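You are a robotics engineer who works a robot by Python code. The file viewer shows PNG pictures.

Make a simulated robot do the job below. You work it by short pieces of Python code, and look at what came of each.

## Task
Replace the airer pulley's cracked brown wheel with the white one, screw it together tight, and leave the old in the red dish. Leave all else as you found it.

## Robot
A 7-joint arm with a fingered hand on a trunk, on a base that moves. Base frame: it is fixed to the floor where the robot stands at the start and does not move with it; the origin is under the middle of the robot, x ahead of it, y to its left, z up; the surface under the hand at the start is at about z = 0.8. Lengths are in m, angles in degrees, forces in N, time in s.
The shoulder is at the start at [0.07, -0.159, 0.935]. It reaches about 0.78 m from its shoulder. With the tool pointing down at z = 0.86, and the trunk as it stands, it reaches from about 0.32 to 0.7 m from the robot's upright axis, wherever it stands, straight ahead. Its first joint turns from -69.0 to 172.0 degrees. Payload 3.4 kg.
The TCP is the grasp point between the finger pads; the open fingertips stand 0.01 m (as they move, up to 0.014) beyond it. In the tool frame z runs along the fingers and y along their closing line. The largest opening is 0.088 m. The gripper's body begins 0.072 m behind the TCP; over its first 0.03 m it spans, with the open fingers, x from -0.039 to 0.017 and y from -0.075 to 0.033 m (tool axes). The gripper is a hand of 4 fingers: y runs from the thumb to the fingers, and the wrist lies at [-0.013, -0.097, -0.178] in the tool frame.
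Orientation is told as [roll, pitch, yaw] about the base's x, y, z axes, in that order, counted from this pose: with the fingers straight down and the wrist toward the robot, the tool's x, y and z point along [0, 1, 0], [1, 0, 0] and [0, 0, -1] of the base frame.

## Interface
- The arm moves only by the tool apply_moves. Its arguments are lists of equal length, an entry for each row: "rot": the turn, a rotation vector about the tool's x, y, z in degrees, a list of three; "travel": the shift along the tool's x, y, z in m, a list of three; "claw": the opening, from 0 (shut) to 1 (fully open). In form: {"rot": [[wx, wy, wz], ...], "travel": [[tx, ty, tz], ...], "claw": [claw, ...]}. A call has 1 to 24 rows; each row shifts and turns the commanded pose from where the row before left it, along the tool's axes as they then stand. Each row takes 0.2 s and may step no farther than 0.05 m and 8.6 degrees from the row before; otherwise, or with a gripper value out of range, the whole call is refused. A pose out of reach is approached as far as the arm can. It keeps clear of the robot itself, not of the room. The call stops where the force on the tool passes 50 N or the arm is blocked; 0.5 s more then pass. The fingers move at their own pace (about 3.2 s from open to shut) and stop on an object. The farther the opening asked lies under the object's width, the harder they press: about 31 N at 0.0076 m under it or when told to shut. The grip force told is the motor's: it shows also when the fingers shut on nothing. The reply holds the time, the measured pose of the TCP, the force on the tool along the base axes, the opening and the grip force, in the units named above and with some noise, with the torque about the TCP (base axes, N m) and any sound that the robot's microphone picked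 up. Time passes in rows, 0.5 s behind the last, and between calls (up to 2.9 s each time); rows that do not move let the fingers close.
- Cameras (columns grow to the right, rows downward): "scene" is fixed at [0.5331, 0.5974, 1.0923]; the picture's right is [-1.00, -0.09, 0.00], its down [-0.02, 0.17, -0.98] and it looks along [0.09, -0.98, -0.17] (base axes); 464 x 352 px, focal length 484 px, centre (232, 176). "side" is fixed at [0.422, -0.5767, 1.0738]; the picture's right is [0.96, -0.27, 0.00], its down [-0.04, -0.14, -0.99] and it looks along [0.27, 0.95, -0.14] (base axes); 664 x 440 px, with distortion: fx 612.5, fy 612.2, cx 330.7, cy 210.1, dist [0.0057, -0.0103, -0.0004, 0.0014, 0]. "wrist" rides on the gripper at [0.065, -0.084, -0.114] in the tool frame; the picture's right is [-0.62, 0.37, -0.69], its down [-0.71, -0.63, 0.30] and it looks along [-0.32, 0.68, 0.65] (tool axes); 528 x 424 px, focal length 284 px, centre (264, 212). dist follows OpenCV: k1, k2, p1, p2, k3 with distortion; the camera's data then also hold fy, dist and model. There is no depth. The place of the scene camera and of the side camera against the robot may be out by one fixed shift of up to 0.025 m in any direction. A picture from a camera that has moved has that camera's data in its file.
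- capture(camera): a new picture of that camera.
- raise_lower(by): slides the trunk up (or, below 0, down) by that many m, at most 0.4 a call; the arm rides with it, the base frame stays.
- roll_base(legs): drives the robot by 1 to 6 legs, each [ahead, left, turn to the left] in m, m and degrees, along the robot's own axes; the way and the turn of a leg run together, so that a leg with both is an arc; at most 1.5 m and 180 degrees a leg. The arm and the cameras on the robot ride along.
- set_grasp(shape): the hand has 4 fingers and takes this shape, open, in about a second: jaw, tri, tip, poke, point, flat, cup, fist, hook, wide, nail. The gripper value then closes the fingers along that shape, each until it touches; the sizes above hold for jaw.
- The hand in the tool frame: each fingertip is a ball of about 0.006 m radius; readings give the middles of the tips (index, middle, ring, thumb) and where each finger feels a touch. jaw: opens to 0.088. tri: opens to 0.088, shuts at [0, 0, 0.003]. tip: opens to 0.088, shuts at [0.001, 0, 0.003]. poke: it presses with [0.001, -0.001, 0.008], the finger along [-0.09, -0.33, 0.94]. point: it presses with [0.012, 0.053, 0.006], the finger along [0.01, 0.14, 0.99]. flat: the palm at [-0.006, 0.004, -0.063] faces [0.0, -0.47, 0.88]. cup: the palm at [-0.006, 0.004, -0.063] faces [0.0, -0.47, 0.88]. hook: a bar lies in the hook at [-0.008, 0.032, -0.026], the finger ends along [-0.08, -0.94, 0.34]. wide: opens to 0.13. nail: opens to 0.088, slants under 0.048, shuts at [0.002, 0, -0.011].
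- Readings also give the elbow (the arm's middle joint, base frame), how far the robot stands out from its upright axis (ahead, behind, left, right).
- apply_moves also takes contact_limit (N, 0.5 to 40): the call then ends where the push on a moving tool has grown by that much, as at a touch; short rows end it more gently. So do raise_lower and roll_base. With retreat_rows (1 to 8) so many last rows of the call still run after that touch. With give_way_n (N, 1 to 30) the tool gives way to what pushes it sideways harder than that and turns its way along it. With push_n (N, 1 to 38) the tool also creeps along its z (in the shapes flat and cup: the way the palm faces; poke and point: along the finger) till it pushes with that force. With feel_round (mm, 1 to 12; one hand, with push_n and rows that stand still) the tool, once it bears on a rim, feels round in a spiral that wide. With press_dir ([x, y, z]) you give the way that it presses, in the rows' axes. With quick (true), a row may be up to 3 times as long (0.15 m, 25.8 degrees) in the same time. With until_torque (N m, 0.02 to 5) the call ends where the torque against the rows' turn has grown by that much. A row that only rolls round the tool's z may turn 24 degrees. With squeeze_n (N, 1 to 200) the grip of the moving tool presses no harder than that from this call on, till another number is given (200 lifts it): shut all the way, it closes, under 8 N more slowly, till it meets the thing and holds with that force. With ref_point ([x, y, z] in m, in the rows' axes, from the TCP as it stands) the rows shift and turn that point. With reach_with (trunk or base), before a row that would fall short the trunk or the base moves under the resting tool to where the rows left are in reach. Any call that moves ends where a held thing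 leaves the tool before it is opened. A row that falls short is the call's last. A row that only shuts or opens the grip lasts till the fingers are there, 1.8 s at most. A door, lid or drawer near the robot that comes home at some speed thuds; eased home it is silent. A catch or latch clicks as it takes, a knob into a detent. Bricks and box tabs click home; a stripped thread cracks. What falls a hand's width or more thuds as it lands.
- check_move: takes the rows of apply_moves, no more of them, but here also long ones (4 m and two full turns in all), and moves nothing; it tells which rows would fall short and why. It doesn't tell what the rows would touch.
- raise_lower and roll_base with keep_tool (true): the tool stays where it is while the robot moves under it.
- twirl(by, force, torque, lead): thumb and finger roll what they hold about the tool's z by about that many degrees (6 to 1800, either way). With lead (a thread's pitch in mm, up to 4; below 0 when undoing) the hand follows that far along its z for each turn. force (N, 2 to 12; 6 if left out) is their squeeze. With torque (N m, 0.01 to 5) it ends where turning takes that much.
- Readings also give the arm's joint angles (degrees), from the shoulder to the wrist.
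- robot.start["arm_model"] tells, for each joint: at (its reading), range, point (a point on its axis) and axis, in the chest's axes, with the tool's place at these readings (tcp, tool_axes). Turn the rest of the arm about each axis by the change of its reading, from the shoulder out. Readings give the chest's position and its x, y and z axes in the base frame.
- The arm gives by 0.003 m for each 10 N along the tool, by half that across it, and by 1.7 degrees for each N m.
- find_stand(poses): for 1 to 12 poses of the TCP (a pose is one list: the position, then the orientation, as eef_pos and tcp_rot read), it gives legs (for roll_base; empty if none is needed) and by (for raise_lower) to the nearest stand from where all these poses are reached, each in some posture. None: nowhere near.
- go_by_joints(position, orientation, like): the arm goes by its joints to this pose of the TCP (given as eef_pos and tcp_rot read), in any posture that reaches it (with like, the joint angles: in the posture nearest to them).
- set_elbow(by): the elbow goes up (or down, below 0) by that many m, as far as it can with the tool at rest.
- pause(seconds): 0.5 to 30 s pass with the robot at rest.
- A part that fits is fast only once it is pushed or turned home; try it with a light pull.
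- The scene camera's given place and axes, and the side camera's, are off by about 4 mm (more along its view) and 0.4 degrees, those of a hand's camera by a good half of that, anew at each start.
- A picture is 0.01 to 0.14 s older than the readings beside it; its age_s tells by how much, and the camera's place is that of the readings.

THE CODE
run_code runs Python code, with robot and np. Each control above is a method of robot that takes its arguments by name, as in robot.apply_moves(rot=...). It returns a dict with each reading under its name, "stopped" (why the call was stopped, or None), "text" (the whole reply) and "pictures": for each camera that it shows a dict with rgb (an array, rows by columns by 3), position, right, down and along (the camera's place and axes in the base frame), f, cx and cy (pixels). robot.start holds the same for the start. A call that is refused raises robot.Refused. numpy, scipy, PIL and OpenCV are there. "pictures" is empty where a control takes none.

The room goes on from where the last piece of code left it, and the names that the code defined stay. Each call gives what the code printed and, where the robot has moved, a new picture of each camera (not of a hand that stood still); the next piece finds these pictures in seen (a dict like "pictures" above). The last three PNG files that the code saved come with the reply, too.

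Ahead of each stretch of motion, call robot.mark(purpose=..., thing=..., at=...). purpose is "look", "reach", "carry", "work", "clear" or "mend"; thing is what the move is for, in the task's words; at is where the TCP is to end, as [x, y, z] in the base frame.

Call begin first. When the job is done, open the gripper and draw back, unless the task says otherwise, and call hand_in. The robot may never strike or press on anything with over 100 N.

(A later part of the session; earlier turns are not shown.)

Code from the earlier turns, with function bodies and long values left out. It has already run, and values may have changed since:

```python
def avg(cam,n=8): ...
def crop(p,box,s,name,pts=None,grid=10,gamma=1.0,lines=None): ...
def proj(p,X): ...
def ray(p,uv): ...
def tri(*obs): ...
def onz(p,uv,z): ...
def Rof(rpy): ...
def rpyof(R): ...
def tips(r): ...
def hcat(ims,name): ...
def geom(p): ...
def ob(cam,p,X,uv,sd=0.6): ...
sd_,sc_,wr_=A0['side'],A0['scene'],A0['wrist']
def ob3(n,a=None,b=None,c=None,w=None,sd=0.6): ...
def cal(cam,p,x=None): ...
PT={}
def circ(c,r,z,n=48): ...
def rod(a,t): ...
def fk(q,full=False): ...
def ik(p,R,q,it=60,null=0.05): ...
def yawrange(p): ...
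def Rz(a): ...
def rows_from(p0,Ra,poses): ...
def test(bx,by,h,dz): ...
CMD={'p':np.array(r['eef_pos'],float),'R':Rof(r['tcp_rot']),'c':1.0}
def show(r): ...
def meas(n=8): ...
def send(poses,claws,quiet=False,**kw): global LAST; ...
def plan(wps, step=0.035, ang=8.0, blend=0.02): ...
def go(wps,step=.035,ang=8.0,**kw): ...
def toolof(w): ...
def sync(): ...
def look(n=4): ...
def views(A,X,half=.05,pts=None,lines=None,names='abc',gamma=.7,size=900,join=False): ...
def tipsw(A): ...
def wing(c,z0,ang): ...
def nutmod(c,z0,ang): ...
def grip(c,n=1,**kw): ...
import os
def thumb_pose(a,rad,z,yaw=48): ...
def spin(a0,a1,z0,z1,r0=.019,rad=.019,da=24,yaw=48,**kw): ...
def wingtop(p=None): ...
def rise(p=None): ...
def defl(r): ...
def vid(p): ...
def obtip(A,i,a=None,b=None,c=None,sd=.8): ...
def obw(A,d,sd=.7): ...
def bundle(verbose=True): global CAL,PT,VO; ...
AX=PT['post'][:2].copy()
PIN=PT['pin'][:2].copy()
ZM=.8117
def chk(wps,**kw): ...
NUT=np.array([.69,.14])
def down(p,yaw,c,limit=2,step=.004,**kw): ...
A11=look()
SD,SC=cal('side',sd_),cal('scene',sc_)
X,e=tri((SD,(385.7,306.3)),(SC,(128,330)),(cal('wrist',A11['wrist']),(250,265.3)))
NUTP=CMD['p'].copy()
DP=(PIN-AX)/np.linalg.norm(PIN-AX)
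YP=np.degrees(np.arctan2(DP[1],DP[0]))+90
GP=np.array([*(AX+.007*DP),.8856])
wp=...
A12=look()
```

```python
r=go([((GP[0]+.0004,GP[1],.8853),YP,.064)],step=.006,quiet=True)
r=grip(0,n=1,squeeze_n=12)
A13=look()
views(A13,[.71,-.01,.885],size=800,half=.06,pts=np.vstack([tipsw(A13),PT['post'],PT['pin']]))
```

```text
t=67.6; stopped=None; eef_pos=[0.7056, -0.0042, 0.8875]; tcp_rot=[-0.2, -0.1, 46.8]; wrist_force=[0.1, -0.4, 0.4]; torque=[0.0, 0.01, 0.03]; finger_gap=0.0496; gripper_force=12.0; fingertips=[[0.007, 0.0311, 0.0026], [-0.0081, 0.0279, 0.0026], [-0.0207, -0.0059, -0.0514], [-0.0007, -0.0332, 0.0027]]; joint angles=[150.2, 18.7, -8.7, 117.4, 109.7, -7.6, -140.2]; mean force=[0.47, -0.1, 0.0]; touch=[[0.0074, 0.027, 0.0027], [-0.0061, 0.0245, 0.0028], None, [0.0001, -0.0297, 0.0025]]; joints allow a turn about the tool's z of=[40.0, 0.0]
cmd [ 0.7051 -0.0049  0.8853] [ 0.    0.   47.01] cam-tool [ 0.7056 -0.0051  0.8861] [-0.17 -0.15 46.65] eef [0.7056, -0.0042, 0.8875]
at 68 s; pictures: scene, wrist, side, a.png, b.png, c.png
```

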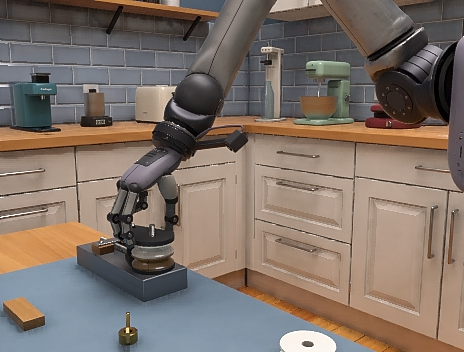

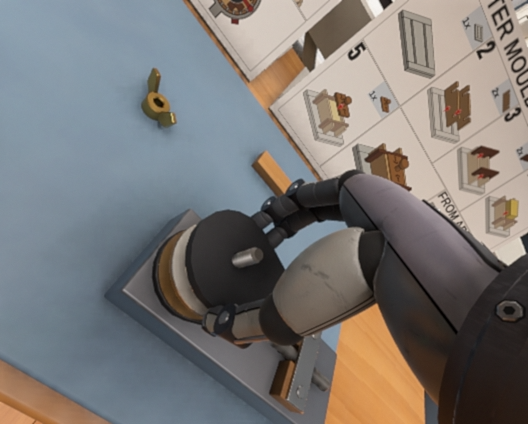

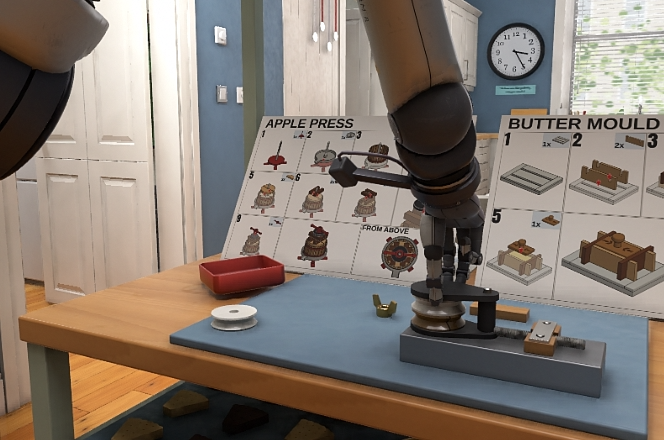

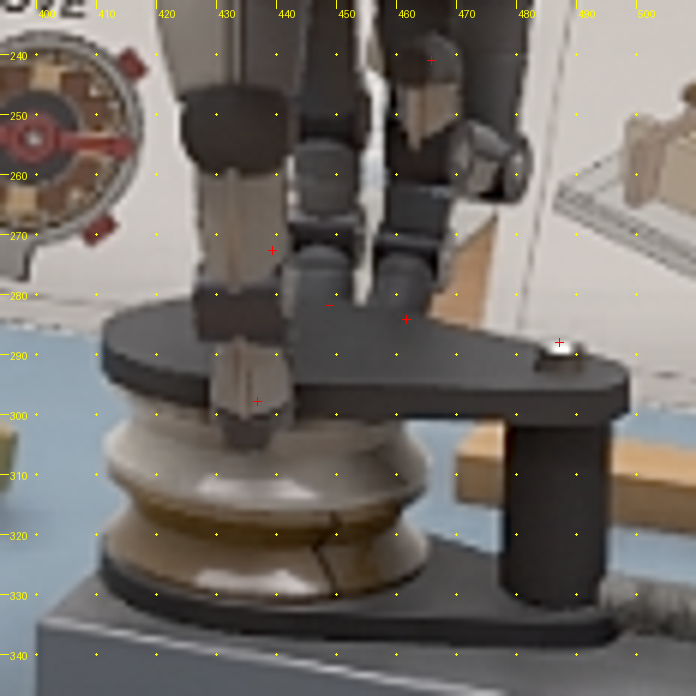

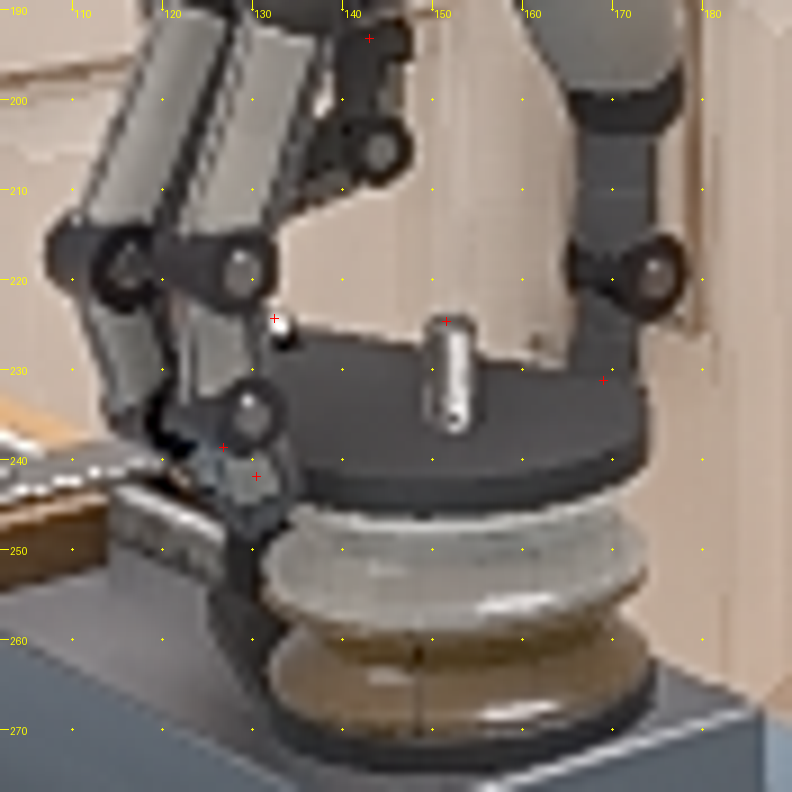

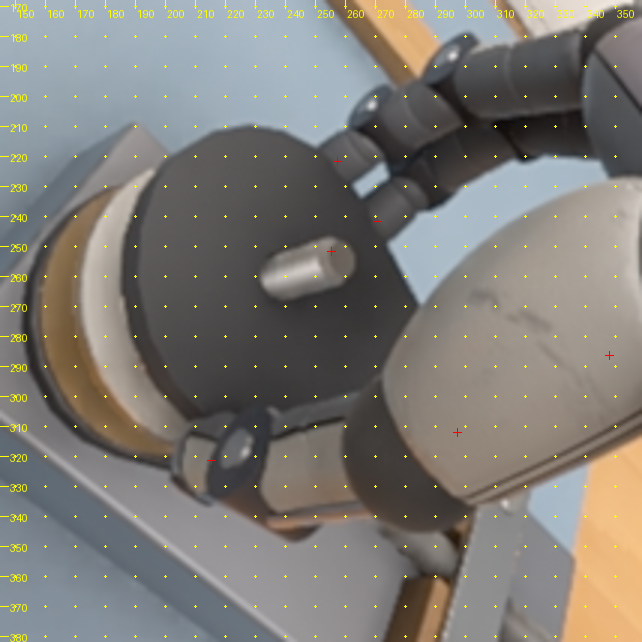

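```python
GP=CMD['p'].copy();GPR=CMD['R'].copy()
WB=np.mean([PT[k] for k in['w1t','w2t','w3t','w4t']],0);print(WB,np.degrees(np.arctan2(*(PT['w3t']-PT['w1t'])[1::-1])))
robot.mark(purpose="carry",thing="the pulley's top plate",at=(WB+[0,0,.006]).tolist())
r=go([(GP+[0,0,.029],YP,0)],step=.005,contact_limit=5)
A14=look()
views(A14,[.71,-.01,.9],size=800,half=.06)
```

```text
[0.8303 0.0969 0.8229] -42.024491827653115
t=69.6; stopped=None; eef_pos=[0.705, -0.0045, 0.914]; tcp_rot=[-0.2, -0.1, 46.8]; wrist_force=[0.1, -0.3, -1.2]; torque=[0.02, 0.01, 0.0]; finger_gap=0.0484; gripper_force=11.8; fingertips=[[0.0081, 0.0315, 0.0023], [-0.0071, 0.027, 0.0026], [-0.0206, -0.0037, -0.0541], [0.0005, -0.0334, 0.0033]]; joint angles=[156.5, 31.2, -2.1, 117.5, 104.3, 7.3, -142.1]; touch=[[0.0083, 0.0267, 0.0034], [-0.0066, 0.0237, 0.0029], None, [0.0013, -0.029, 0.0031]]; joints allow a turn about the tool's z of=[0.0, -10.0]
cmd [ 0.7051 -0.0049  0.9143] [ 0.    0.   47.01] cam-tool [ 0.7053 -0.004   0.9145] [-0.15 -0.2  46.7 ] eef [0.705, -0.0045, 0.914]
at 70 s; pictures: scene, wrist, side, a.png, b.png, c.png
```

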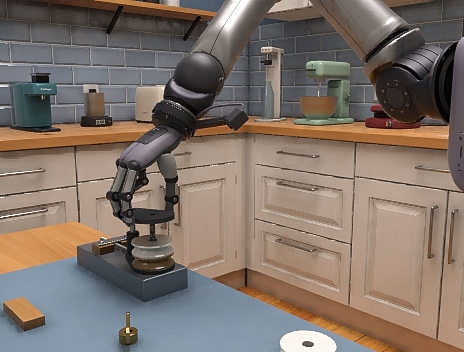

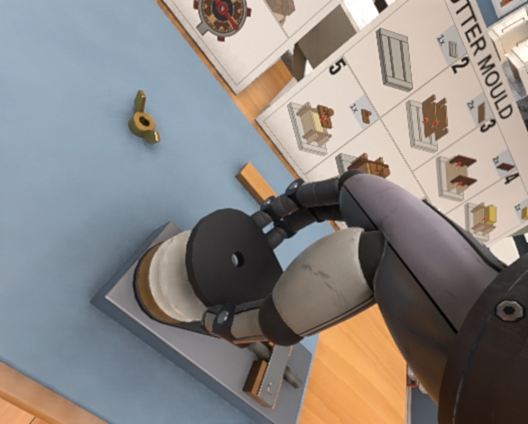

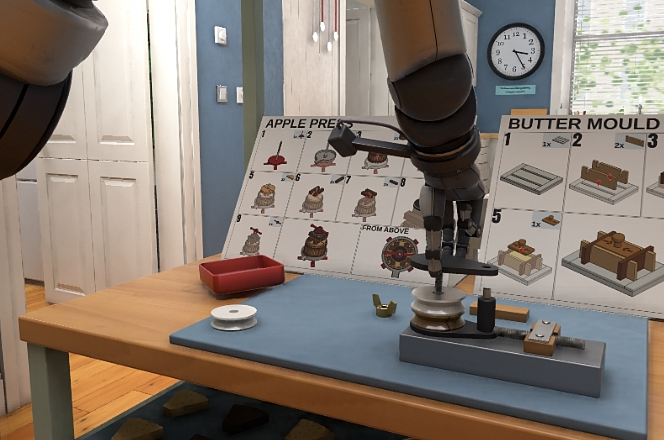

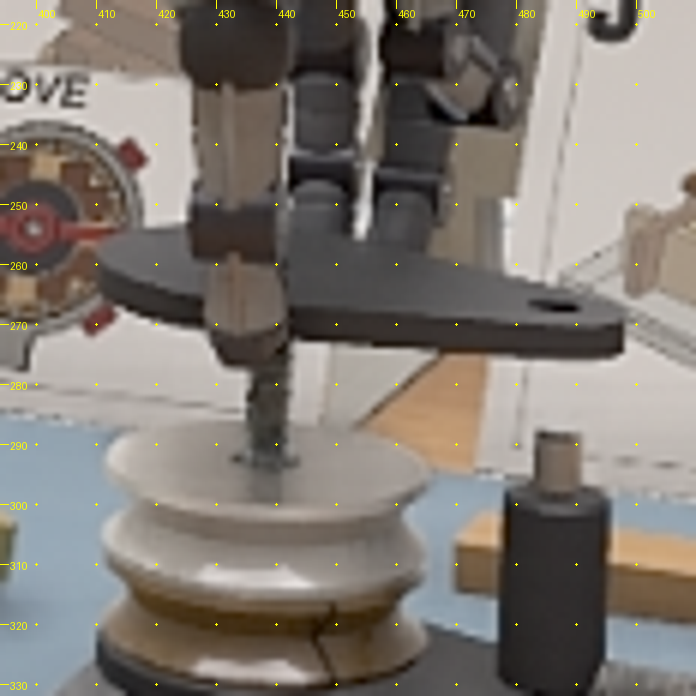

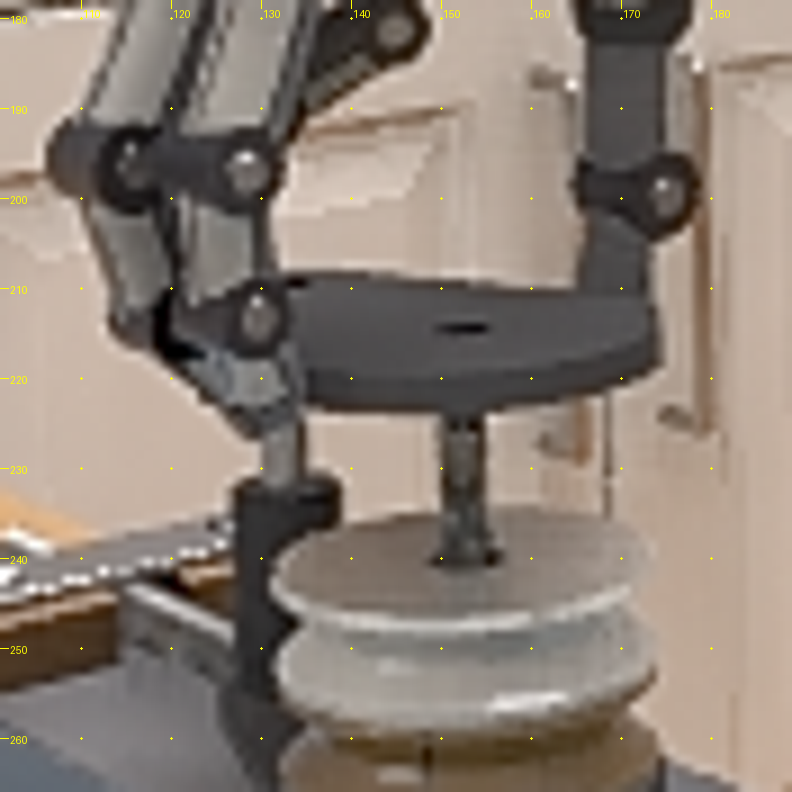

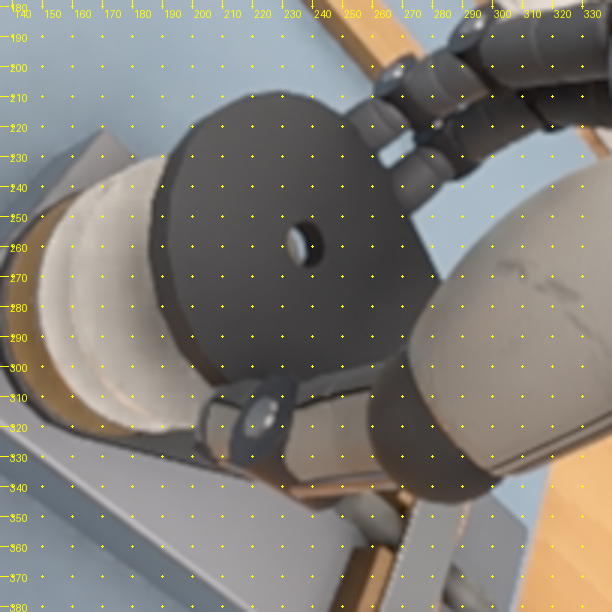

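```python
PW=WB[:2]-.005*DP
wp=[((.75,.035,.915),YP,0),((PW[0]-.012,PW[1]-.01,.875),YP,0),((*PW,.85),YP,0,.02),((*PW,.836),YP,0,.012)]
if chk(wp):
    r=go(wp,step=.028,quiet=True)
    r=down((*PW,.8265),YP,0,limit=2.5,step=.003)
A15=look()
views(A15,[*WB[:2],.83],size=560,half=.06,join=True)
```

```text
every row is in reach
t=73.8; stopped=stopped in row 5: the force on the tool changed by as much as was asked; the commanded pose now lies on the row's line, as far along as the tool got; eef_pos=[0.8266, 0.1011, 0.8297]; tcp_rot=[-0.2, 0.0, 46.8]; wrist_force=[0.0, -1.0, -0.7]; torque=[-0.04, 0.0, -0.03]; finger_gap=0.0484; gripper_force=11.6; fingertips=[[0.0081, 0.0315, 0.0023], [-0.0071, 0.027, 0.0026], [-0.0206, -0.0037, -0.0541], [0.0005, -0.0334, 0.0033]]; joint angles=[109.3, 33.1, 36.2, 68.9, 115.1, 22.7, -166.0]; touch=[[0.0083, 0.0271, 0.0032], [-0.0054, 0.0232, 0.0041], None, [0.001, -0.0287, 0.003]]; joints allow a turn about the tool's z of=[90.0, 0.0]; stopped in row 5=the force on the tool changed by as much as was asked; the commanded pose now lies on the row's line, as far along as the tool got
cmd [0.8266 0.1004 0.8299] [ 0.    0.   47.01] cam-tool [0.8268 0.1007 0.8301] [-0.21 -0.14 46.63] eef [0.8266, 0.1011, 0.8297]
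at 74 s; pictures: scene, wrist, side, a.png
```

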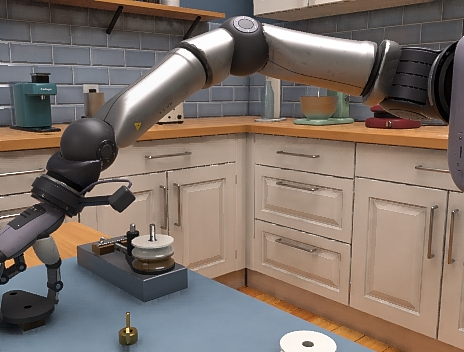

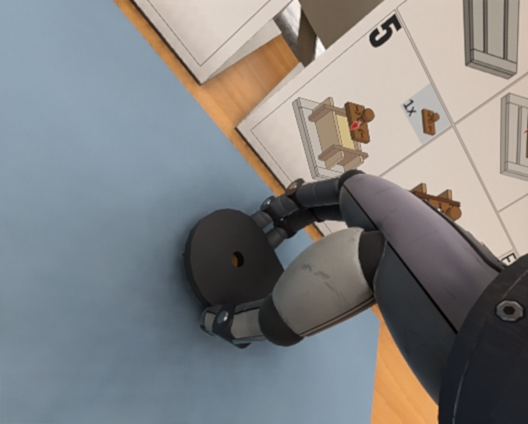

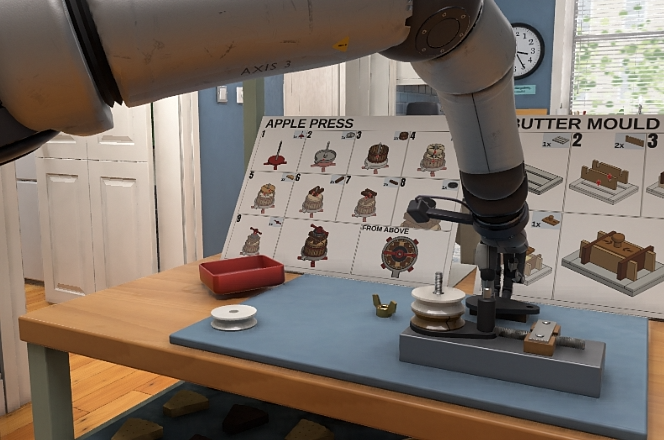

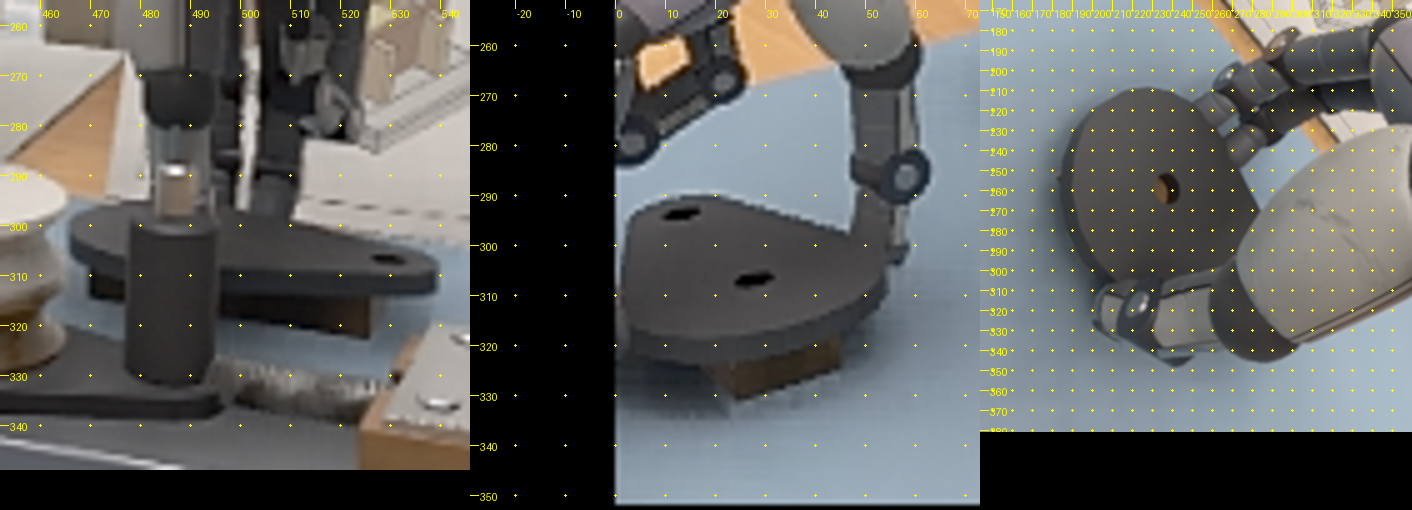

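```python
robot.mark(purpose="clear",thing="the pulley's top plate",at=[*PW,.86])
CMD['p'][2]=.8296
PWP=np.array([*PW,.8283])
r=send([(PWP,CMD['R'])]*2,[0,.072/.088],quiet=True)
GG=np.array([GP[0]-.007*DP[0],GP[1]-.007*DP[1],.8728])
robot.mark(purpose="reach",thing="the pulley's grey upper wheel",at=GG.tolist())
wp=[(PWP+[0,0,.025],YP,.072,.015),((.79,.07,.90),YP,.072),((GG[0]+.02,GG[1]+.015,.922),YP,.072),((*GG[:2],.91),YP,.072,.018),(GG,YP,.068,.013)]
if chk(wp): r=go(wp)
A16=look()
views(A16,[*AX,.875],size=800,half=.06,pts=np.vstack([tipsw(A16),PT['post'],PT['pin']]),lines=[circ(AX,.0275,.878)])
```

```text
every row is in reach
t=78.1; stopped=None; eef_pos=[0.7, -0.0004, 0.8734]; tcp_rot=[-0.2, -0.1, 46.8]; wrist_force=[-0.4, 0.6, -0.6]; torque=[-0.02, 0.01, -0.03]; finger_gap=0.0681; gripper_force=0.2; fingertips=[[0.0079, 0.04, 0.0028], [-0.0064, 0.0399, 0.0035], [-0.0208, -0.006, -0.0473], [-0.0014, -0.0417, 0.0031]]; joint angles=[147.7, 46.4, 8.5, 117.9, 68.7, 19.5, -117.4]; joints allow a turn about the tool's z of=[360.0, 0.0]
cmd [ 0.7    -0.0001  0.8728] [ 0.    0.   47.01] cam-tool [0.6997 0.0001 0.8715] [-0.11 -0.25 46.64] eef [0.7, -0.0004, 0.8734]
at 78 s; pictures: scene, wrist, side, a.png, b.png, c.png
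```

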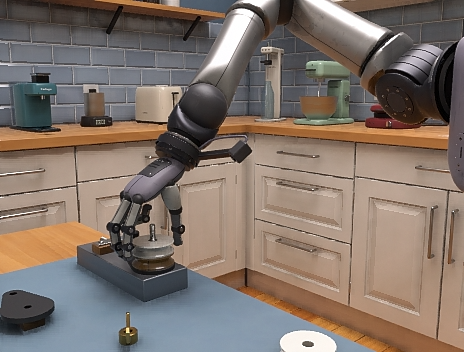

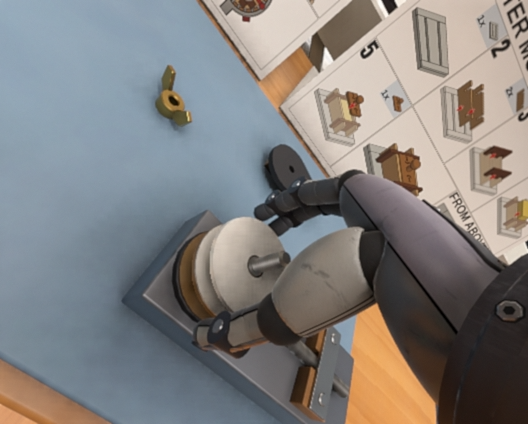

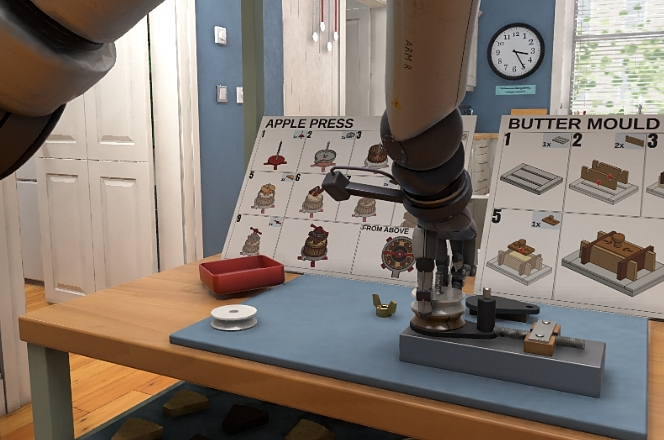

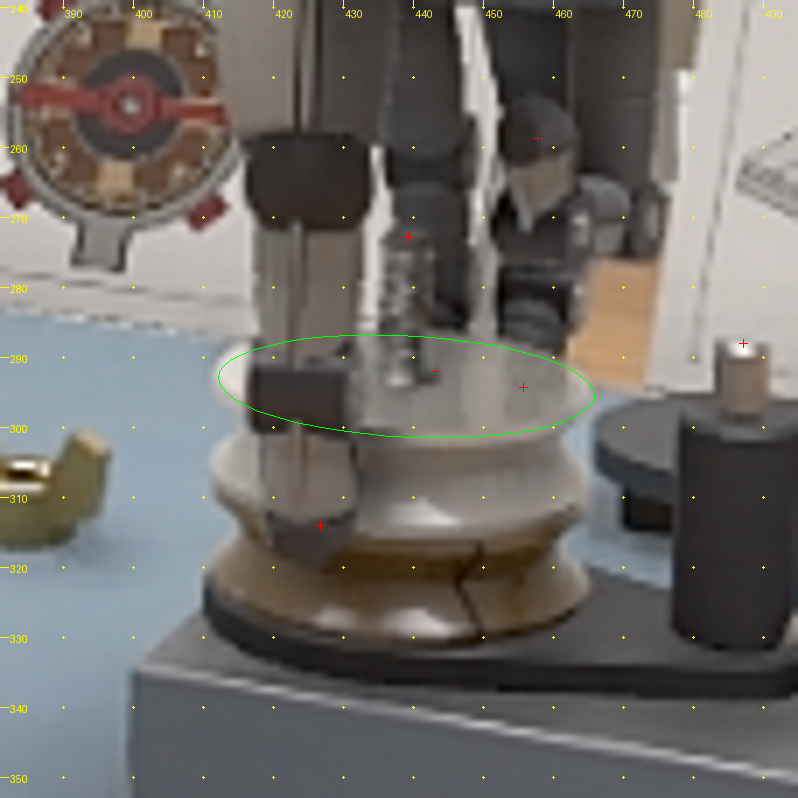

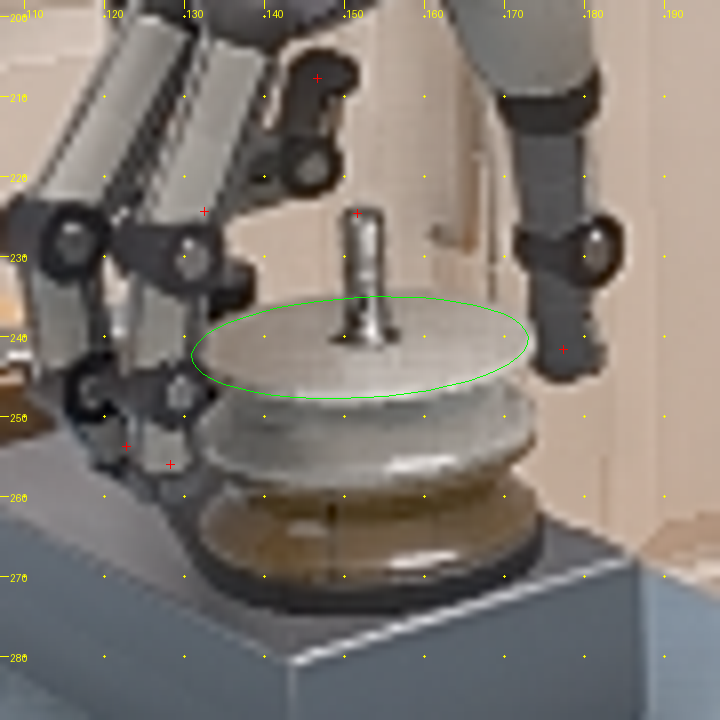

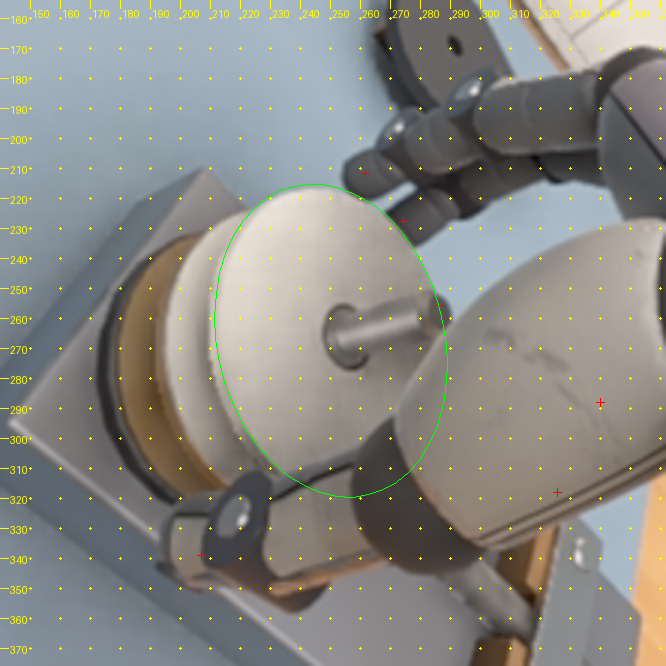

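```python
GG=np.array([.6998,0.0001,.8738])
r=send([(GG,CMD['R'])],[.064/.088],quiet=True) if False else None
r=send([(GG,CMD['R'])]*2,[.064/.088,0],squeeze_n=9)
A17=look()
GREY=np.array([.61,.075])
robot.mark(purpose="carry",thing="the pulley's grey upper wheel",at=[*GREY,ZM+.011])
if .04<r['finger_gap']<.058:
    r=go([(GG+[0,0,.046],YP,0)],step=.005,contact_limit=5)
A18=look()
views(A17,[*AX,.875],size=560,half=.055,join=True);os.rename('a.png','b.png')
views(A18,[*AX,.90],size=560,half=.055,join=True)
```

```text
t=80.1; stopped=None; eef_pos=[0.6993, 0.001, 0.8733]; tcp_rot=[-0.2, -0.1, 46.8]; wrist_force=[-0.1, 0.7, -0.6]; torque=[0.03, 0.0, 0.03]; finger_gap=0.0485; gripper_force=9.2; fingertips=[[0.0082, 0.0291, 0.0022], [-0.007, 0.0291, 0.0023], [-0.0212, -0.0064, -0.05], [0.0006, -0.0324, 0.0034]]; joint angles=[148.0, 46.2, 8.4, 118.0, 69.0, 19.5, -117.6]; touch=[[0.0065, 0.0256, 0.0032], [-0.007, 0.0255, 0.0034], None, [-0.0015, -0.028, 0.0033]]; joints allow a turn about the tool's z of=[360.0, 0.0]
cmd [0.6998 0.0001 0.8738] [ 0.    0.   47.01] cam-tool [0.7004 0.0004 0.8728] [-0.16 -0.14 46.7 ] eef [0.6993, 0.001, 0.8733]
t=82.7; stopped=None; eef_pos=[0.6992, 0.0015, 0.9186]; tcp_rot=[-0.2, -0.1, 46.8]; wrist_force=[0.0, -0.6, -0.6]; torque=[-0.01, 0.03, 0.03]; finger_gap=0.0486; gripper_force=8.9; fingertips=[[0.0079, 0.0287, 0.0047], [-0.0067, 0.0306, 0.0035], [-0.0211, -0.0043, -0.0556], [-0.0003, -0.0317, 0.0033]]; joint angles=[156.9, 41.8, 5.2, 118.5, 90.4, 18.7, -133.9]; touch=[[0.0057, 0.0251, 0.0041], [-0.0067, 0.0258, 0.0028], None, [-0.0009, -0.0285, 0.0025]]; joints allow a turn about the tool's z of=[0.0, 0.0]
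cmd [0.6998 0.0001 0.9198] [ 0.    0.   47.01] cam-tool [0.6999 0.0009 0.9191] [-0.16 -0.17 46.65] eef [0.6992, 0.0015, 0.9186]
at 83 s; pictures: scene, wrist, side, b.png, a.png
```

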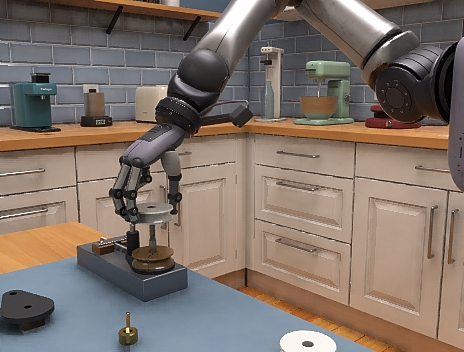

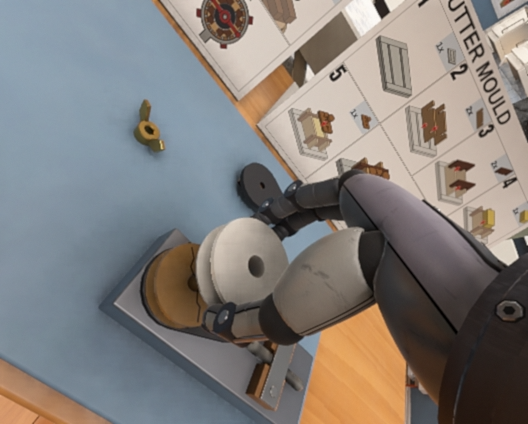

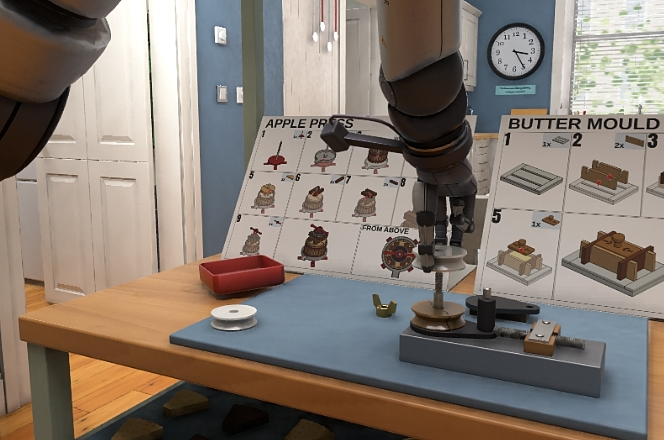

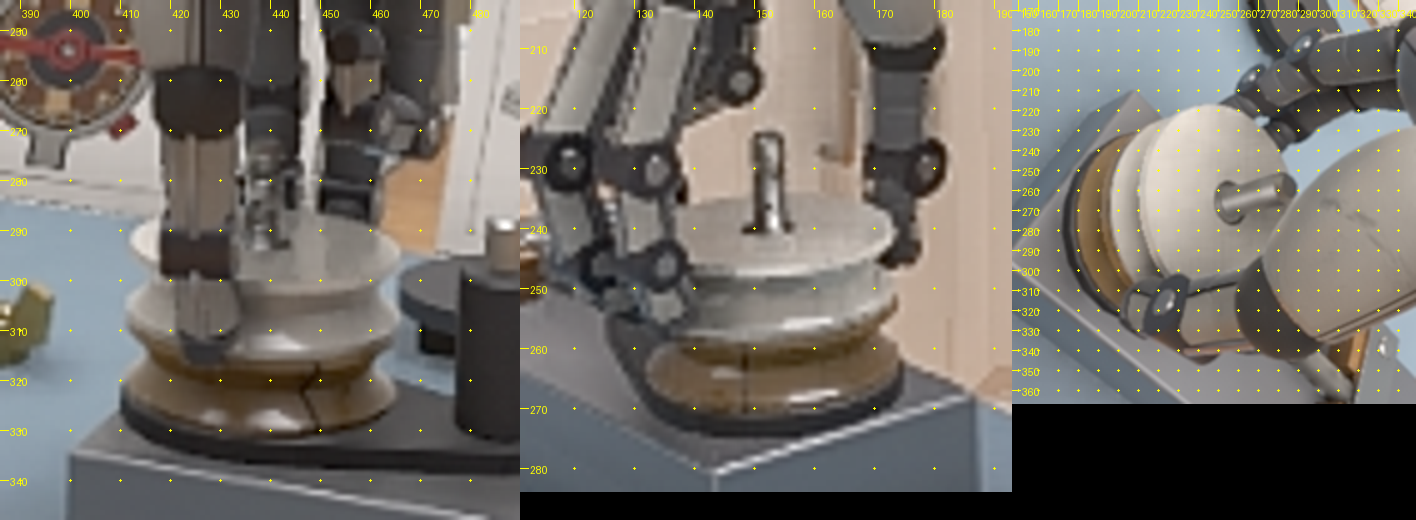

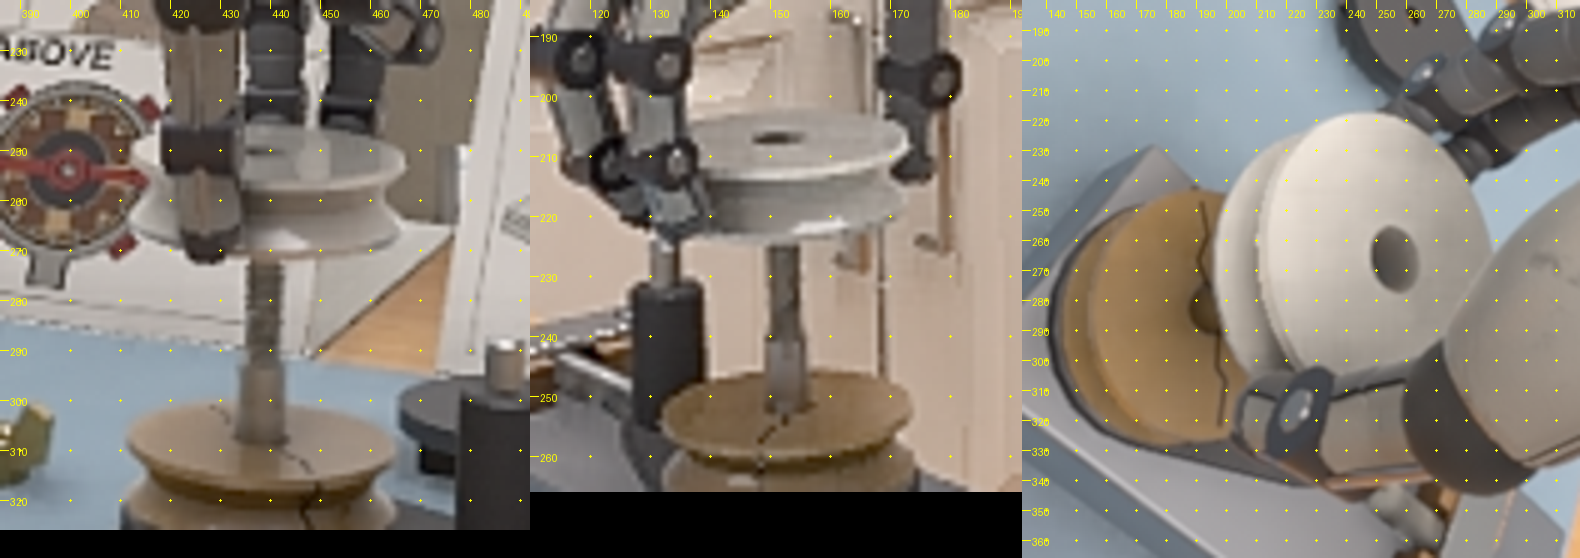

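```python
wp=[((.665,.03,.92),YP,0),((GREY[0]+.012,GREY[1]-.01,.89),YP,0),((*GREY,.855),YP,0),((*GREY,.83),YP,0,.014)]
if chk(wp):
    r=go(wp,step=.028,quiet=True)
    r=down((*GREY,.8205),YP,0,limit=2.5,step=.003)
A19=look()
views(A19,[*GREY,.825],size=560,half=.055,join=True)
WR=cal('wrist',wr_)
D=[onz(SD,uv,.841) for uv in [(199,264.5),(214.5,276),(284.5,265),(262,254.5)]];print(np.array(D))
print(tri((SD,(284.5,265)),(WR,(77,106))),tri((SD,(215.5,275.5)),(WR,(8,156))))
print([onz(WR,uv,.841) for uv in [(0,45),(74,100),(75,113),(13,156),(0,154)]])
```

```text
every row is in reach
t=86.8; stopped=stopped in row 5: the force on the tool changed by as much as was asked; the commanded pose now lies on the row's line, as far along as the tool got; eef_pos=[0.6101, 0.0765, 0.8228]; tcp_rot=[0.1, -0.2, 47.2]; wrist_force=[-0.4, -0.3, -0.2]; torque=[0.03, -0.04, 0.0]; finger_gap=0.0486; gripper_force=8.5; fingertips=[[0.0079, 0.0287, 0.0047], [-0.007, 0.0297, 0.0027], [-0.0207, -0.0032, -0.0548], [0.0011, -0.0318, 0.0031]]; joint angles=[127.6, 38.7, 27.8, 125.9, 39.6, 36.9, -79.6]; touch=[[0.0055, 0.0256, 0.0039], [-0.0074, 0.0265, 0.0033], None, [0.0001, -0.0281, 0.0031]]; joints allow a turn about the tool's z of=[350.0, -210.0]; stopped in row 5=the force on the tool changed by as much as was asked; the commanded pose now lies on the row's line, as far along as the tool got
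cmd [0.61  0.075 0.822] [ 0.    0.   47.01] cam-tool [0.6107 0.0755 0.8212] [ 0.09 -0.27 47.15] eef [0.6101, 0.0765, 0.8228]
[[0.4754 0.3645 0.841 ]
 [0.4921 0.2866 0.841 ]
 [0.6002 0.3257 0.841 ]
 [0.5793 0.4089 0.841 ]]
(array([0.5971, 0.3148, 0.843 ]), [array([-0.7,  0.5]), array([ 0.8, -0.5])]) (array([0.4951, 0.3004, 0.8384]), [array([ 0.3, -0.1]), array([-0.5,  0.4])])
[array([0.5817, 0.4037, 0.841 ]), array([0.6001, 0.3229, 0.841 ]), array([0.5877, 0.3091, 0.841 ]), array([0.498 , 0.2976, 0.841 ]), array([0.4911, 0.3046, 0.841 ])]
at 87 s; pictures: scene, wrist, side, a.png
```

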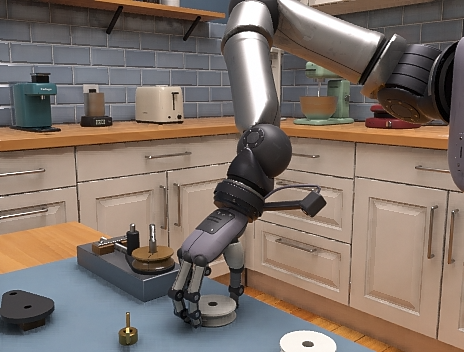

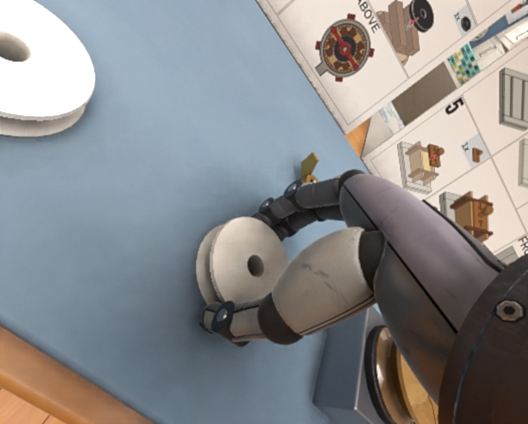

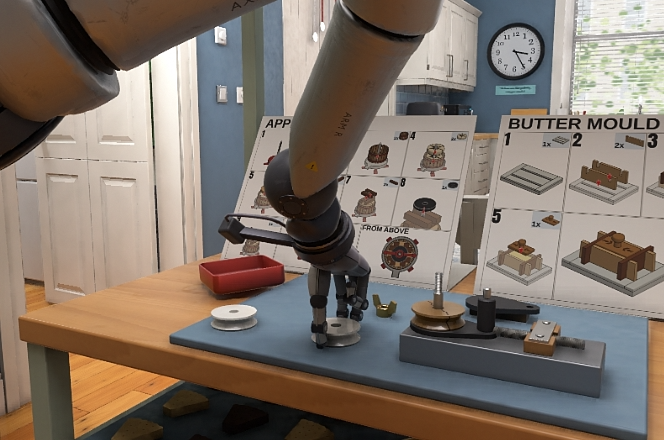

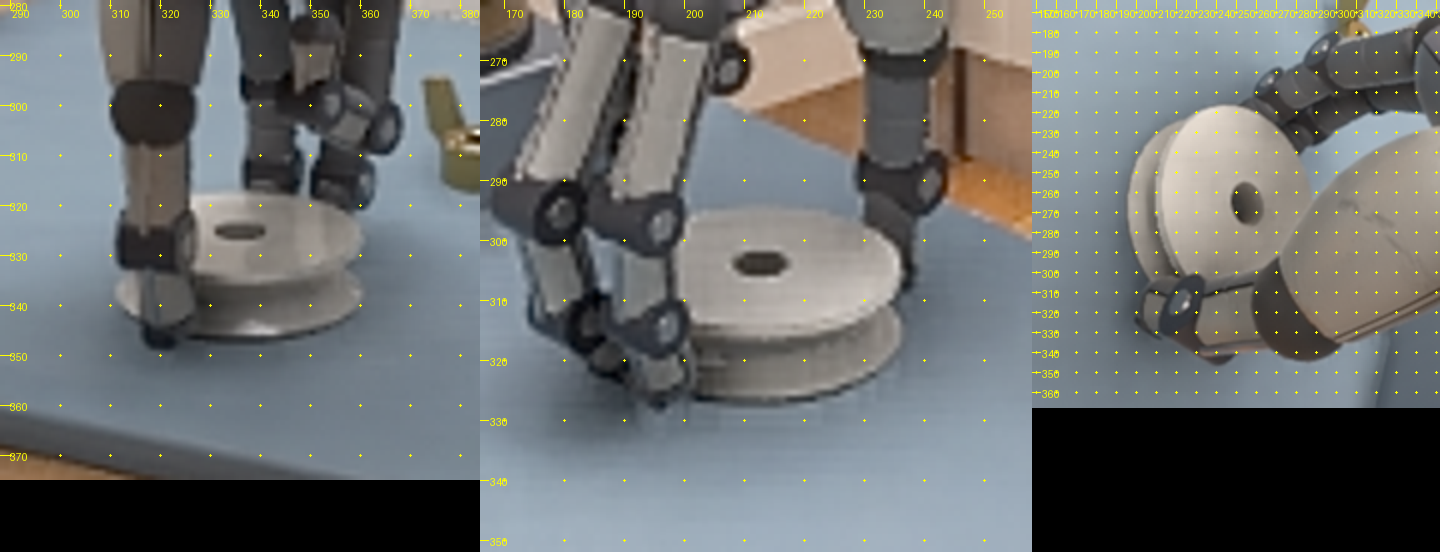

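```python
robot.mark(purpose="clear",thing="the pulley's grey upper wheel",at=[*GREY,.86])
CMD['p'][2]=.8226;GREYP=CMD['p'].copy()
r=send([(GREYP+[0,0,.0005],CMD['R'])]*3,[.068/.088]*3,quiet=True)
GB=np.array([.6996,-.0003,.8588])
robot.mark(purpose="reach",thing="the cracked brown wheel",at=GB.tolist())
wp=[(GREYP+[0,0,.025],YP,.068,.013),((.63,.058,.895),YP,.07),((GB[0]-.022,GB[1]+.018,.915),YP,.07),((*GB[:2],.90),YP,.07,.018),(GB+[0,0,.008],YP,.068,.014),(GB,YP,.068,.006)]
if chk(wp):
    r=go(wp)
    if not r['stopped'] and np.linalg.norm(r['wrist_force'])<3 and not r.get('touch'): r=grip(0,squeeze_n=9)
A20=look()
views(A20,[*AX,.865],size=560,half=.055,join=True)
```

```text
every row is in reach
t=91.2; stopped=None; eef_pos=[0.6995, 0.0004, 0.858]; tcp_rot=[-0.1, 0.1, 46.9]; wrist_force=[-0.5, 0.2, 0.4]; torque=[0.03, -0.02, -0.01]; finger_gap=0.0705; gripper_force=0.1; fingertips=[[0.0071, 0.0399, 0.0041], [-0.0076, 0.0396, 0.0035], [-0.0215, -0.0062, -0.0452], [-0.0003, -0.0405, 0.0032]]; joint angles=[145.1, 44.9, 7.7, 117.5, 61.6, 17.4, -110.0]; joints allow a turn about the tool's z of=[360.0, -190.0]
t=93.3; stopped=None; eef_pos=[0.6995, 0.0008, 0.8579]; tcp_rot=[-0.1, 0.1, 46.9]; wrist_force=[-0.2, 1.3, -0.6]; torque=[0.01, -0.02, 0.0]; finger_gap=0.0486; gripper_force=8.9; fingertips=[[0.008, 0.028, 0.0031], [-0.0074, 0.0291, 0.0034], [-0.0216, -0.005, -0.0517], [0.0003, -0.0334, 0.0029]]; joint angles=[145.1, 44.9, 7.7, 117.5, 61.5, 17.5, -110.0]; mean force=[0.1, 0.16, -0.01]; touch=[[0.0075, 0.0243, 0.0036], [-0.0067, 0.0252, 0.0042], None, [-0.0017, -0.029, 0.0036]]; joints allow a turn about the tool's z of=[360.0, -190.0]
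cmd [ 0.6996 -0.0003  0.8588] [ 0.    0.   47.01] cam-tool [ 0.7    -0.0003  0.8572] [-0.07  0.1  46.75] eef [0.6995, 0.0008, 0.8579]
at 93 s; pictures: scene, wrist, side, a.png
```

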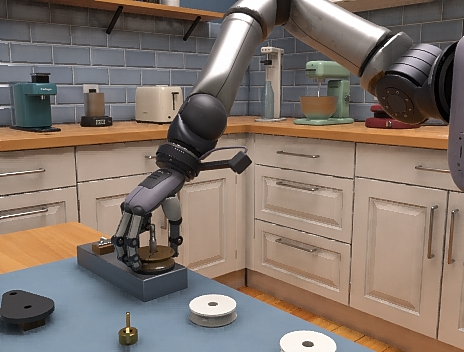

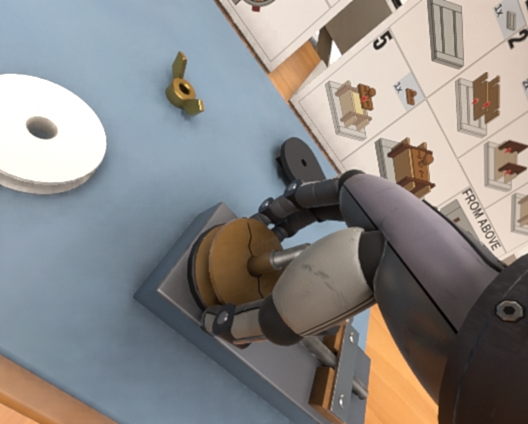

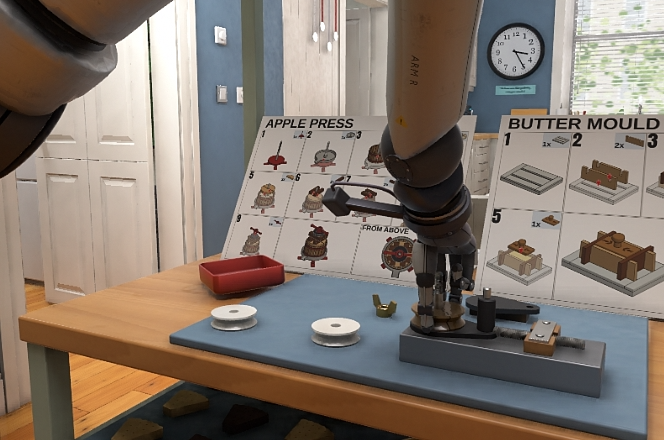

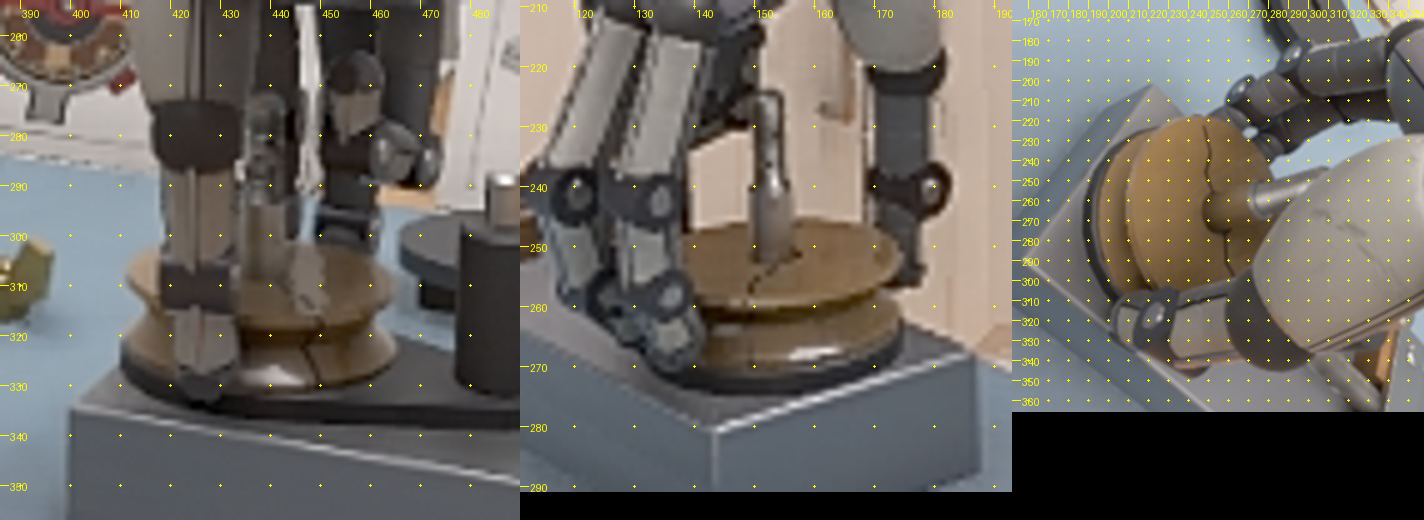

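```python
DISH=np.array([.538,.347])
robot.mark(purpose="carry",thing="the cracked brown wheel",at=[*DISH,.82])
r=go([(GB+[0,0,.061],YP,0)],step=.005,contact_limit=5)
A21=look()
wp=[((.675,.05,.925),43,0),((.56,.29,.905),20,0),((*DISH,.872),14,0,.025)]
if not r['stopped'] and r['finger_gap']>.04 and chk(wp+[((*DISH,.815),14,0)]):
    r=go(wp,step=.035)
A22=look()
views(A21,[*AX,.89],size=560,half=.055,join=True)
w=cal('wrist',A22['wrist']);crop(w,(100,150,400,424),3,'b.png',pts=proj(w,[[*DISH,.81]]),grid=20)
p=cal('side',A22['side']);crop(p,(180,190,310,310),7,'c.png')
```

```text
t=96.5; stopped=None; eef_pos=[0.6989, -0.0006, 0.9184]; tcp_rot=[-0.1, 0.1, 46.9]; wrist_force=[0.0, -0.2, -0.9]; torque=[-0.01, -0.01, 0.01]; finger_gap=0.0479; gripper_force=8.6; fingertips=[[0.008, 0.028, 0.0031], [-0.0074, 0.0291, 0.0034], [-0.021, -0.0038, -0.055], [0.0009, -0.0331, 0.0035]]; joint angles=[157.3, 37.0, 2.1, 118.3, 96.0, 13.9, -136.6]; touch=[[0.0071, 0.0244, 0.0028], [-0.0056, 0.0246, 0.0038], None, [-0.0007, -0.0298, 0.003]]; joints allow a turn about the tool's z of=[0.0, 0.0]
cmd [ 0.6996 -0.0003  0.9198] [ 0.    0.   47.01] cam-tool [0.6995 0.0002 0.9165] [ 0.04  0.17 46.71] eef [0.6989, -0.0006, 0.9184]
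every row is in reach
t=100.0; stopped=None; eef_pos=[0.5383, 0.3489, 0.8718]; tcp_rot=[0.2, 0.1, 14.0]; wrist_force=[0.1, 0.4, -1.1]; torque=[0.01, 0.02, -0.01]; finger_gap=0.048; gripper_force=8.8; fingertips=[[0.008, 0.028, 0.0031], [-0.007, 0.0283, 0.0026], [-0.021, -0.0038, -0.055], [-0.0011, -0.0345, 0.0022]]; joint angles=[111.9, -19.5, 48.7, 61.1, 95.0, 64.1, -79.1]; touch=[[0.007, 0.0242, 0.0033], [-0.0062, 0.0251, 0.0028], None, [-0.0005, -0.0305, 0.0018]]; joints allow a turn about the tool's z of=[0.0, -70.0]
cmd [0.538 0.347 0.872] [ 0.  0. 14.] cam-tool [0.539  0.3504 0.872 ] [ 0.21 -0.09 14.05] eef [0.5383, 0.3489, 0.8718]
at 100 s; pictures: scene, wrist, side, a.png, b.png, c.png
```

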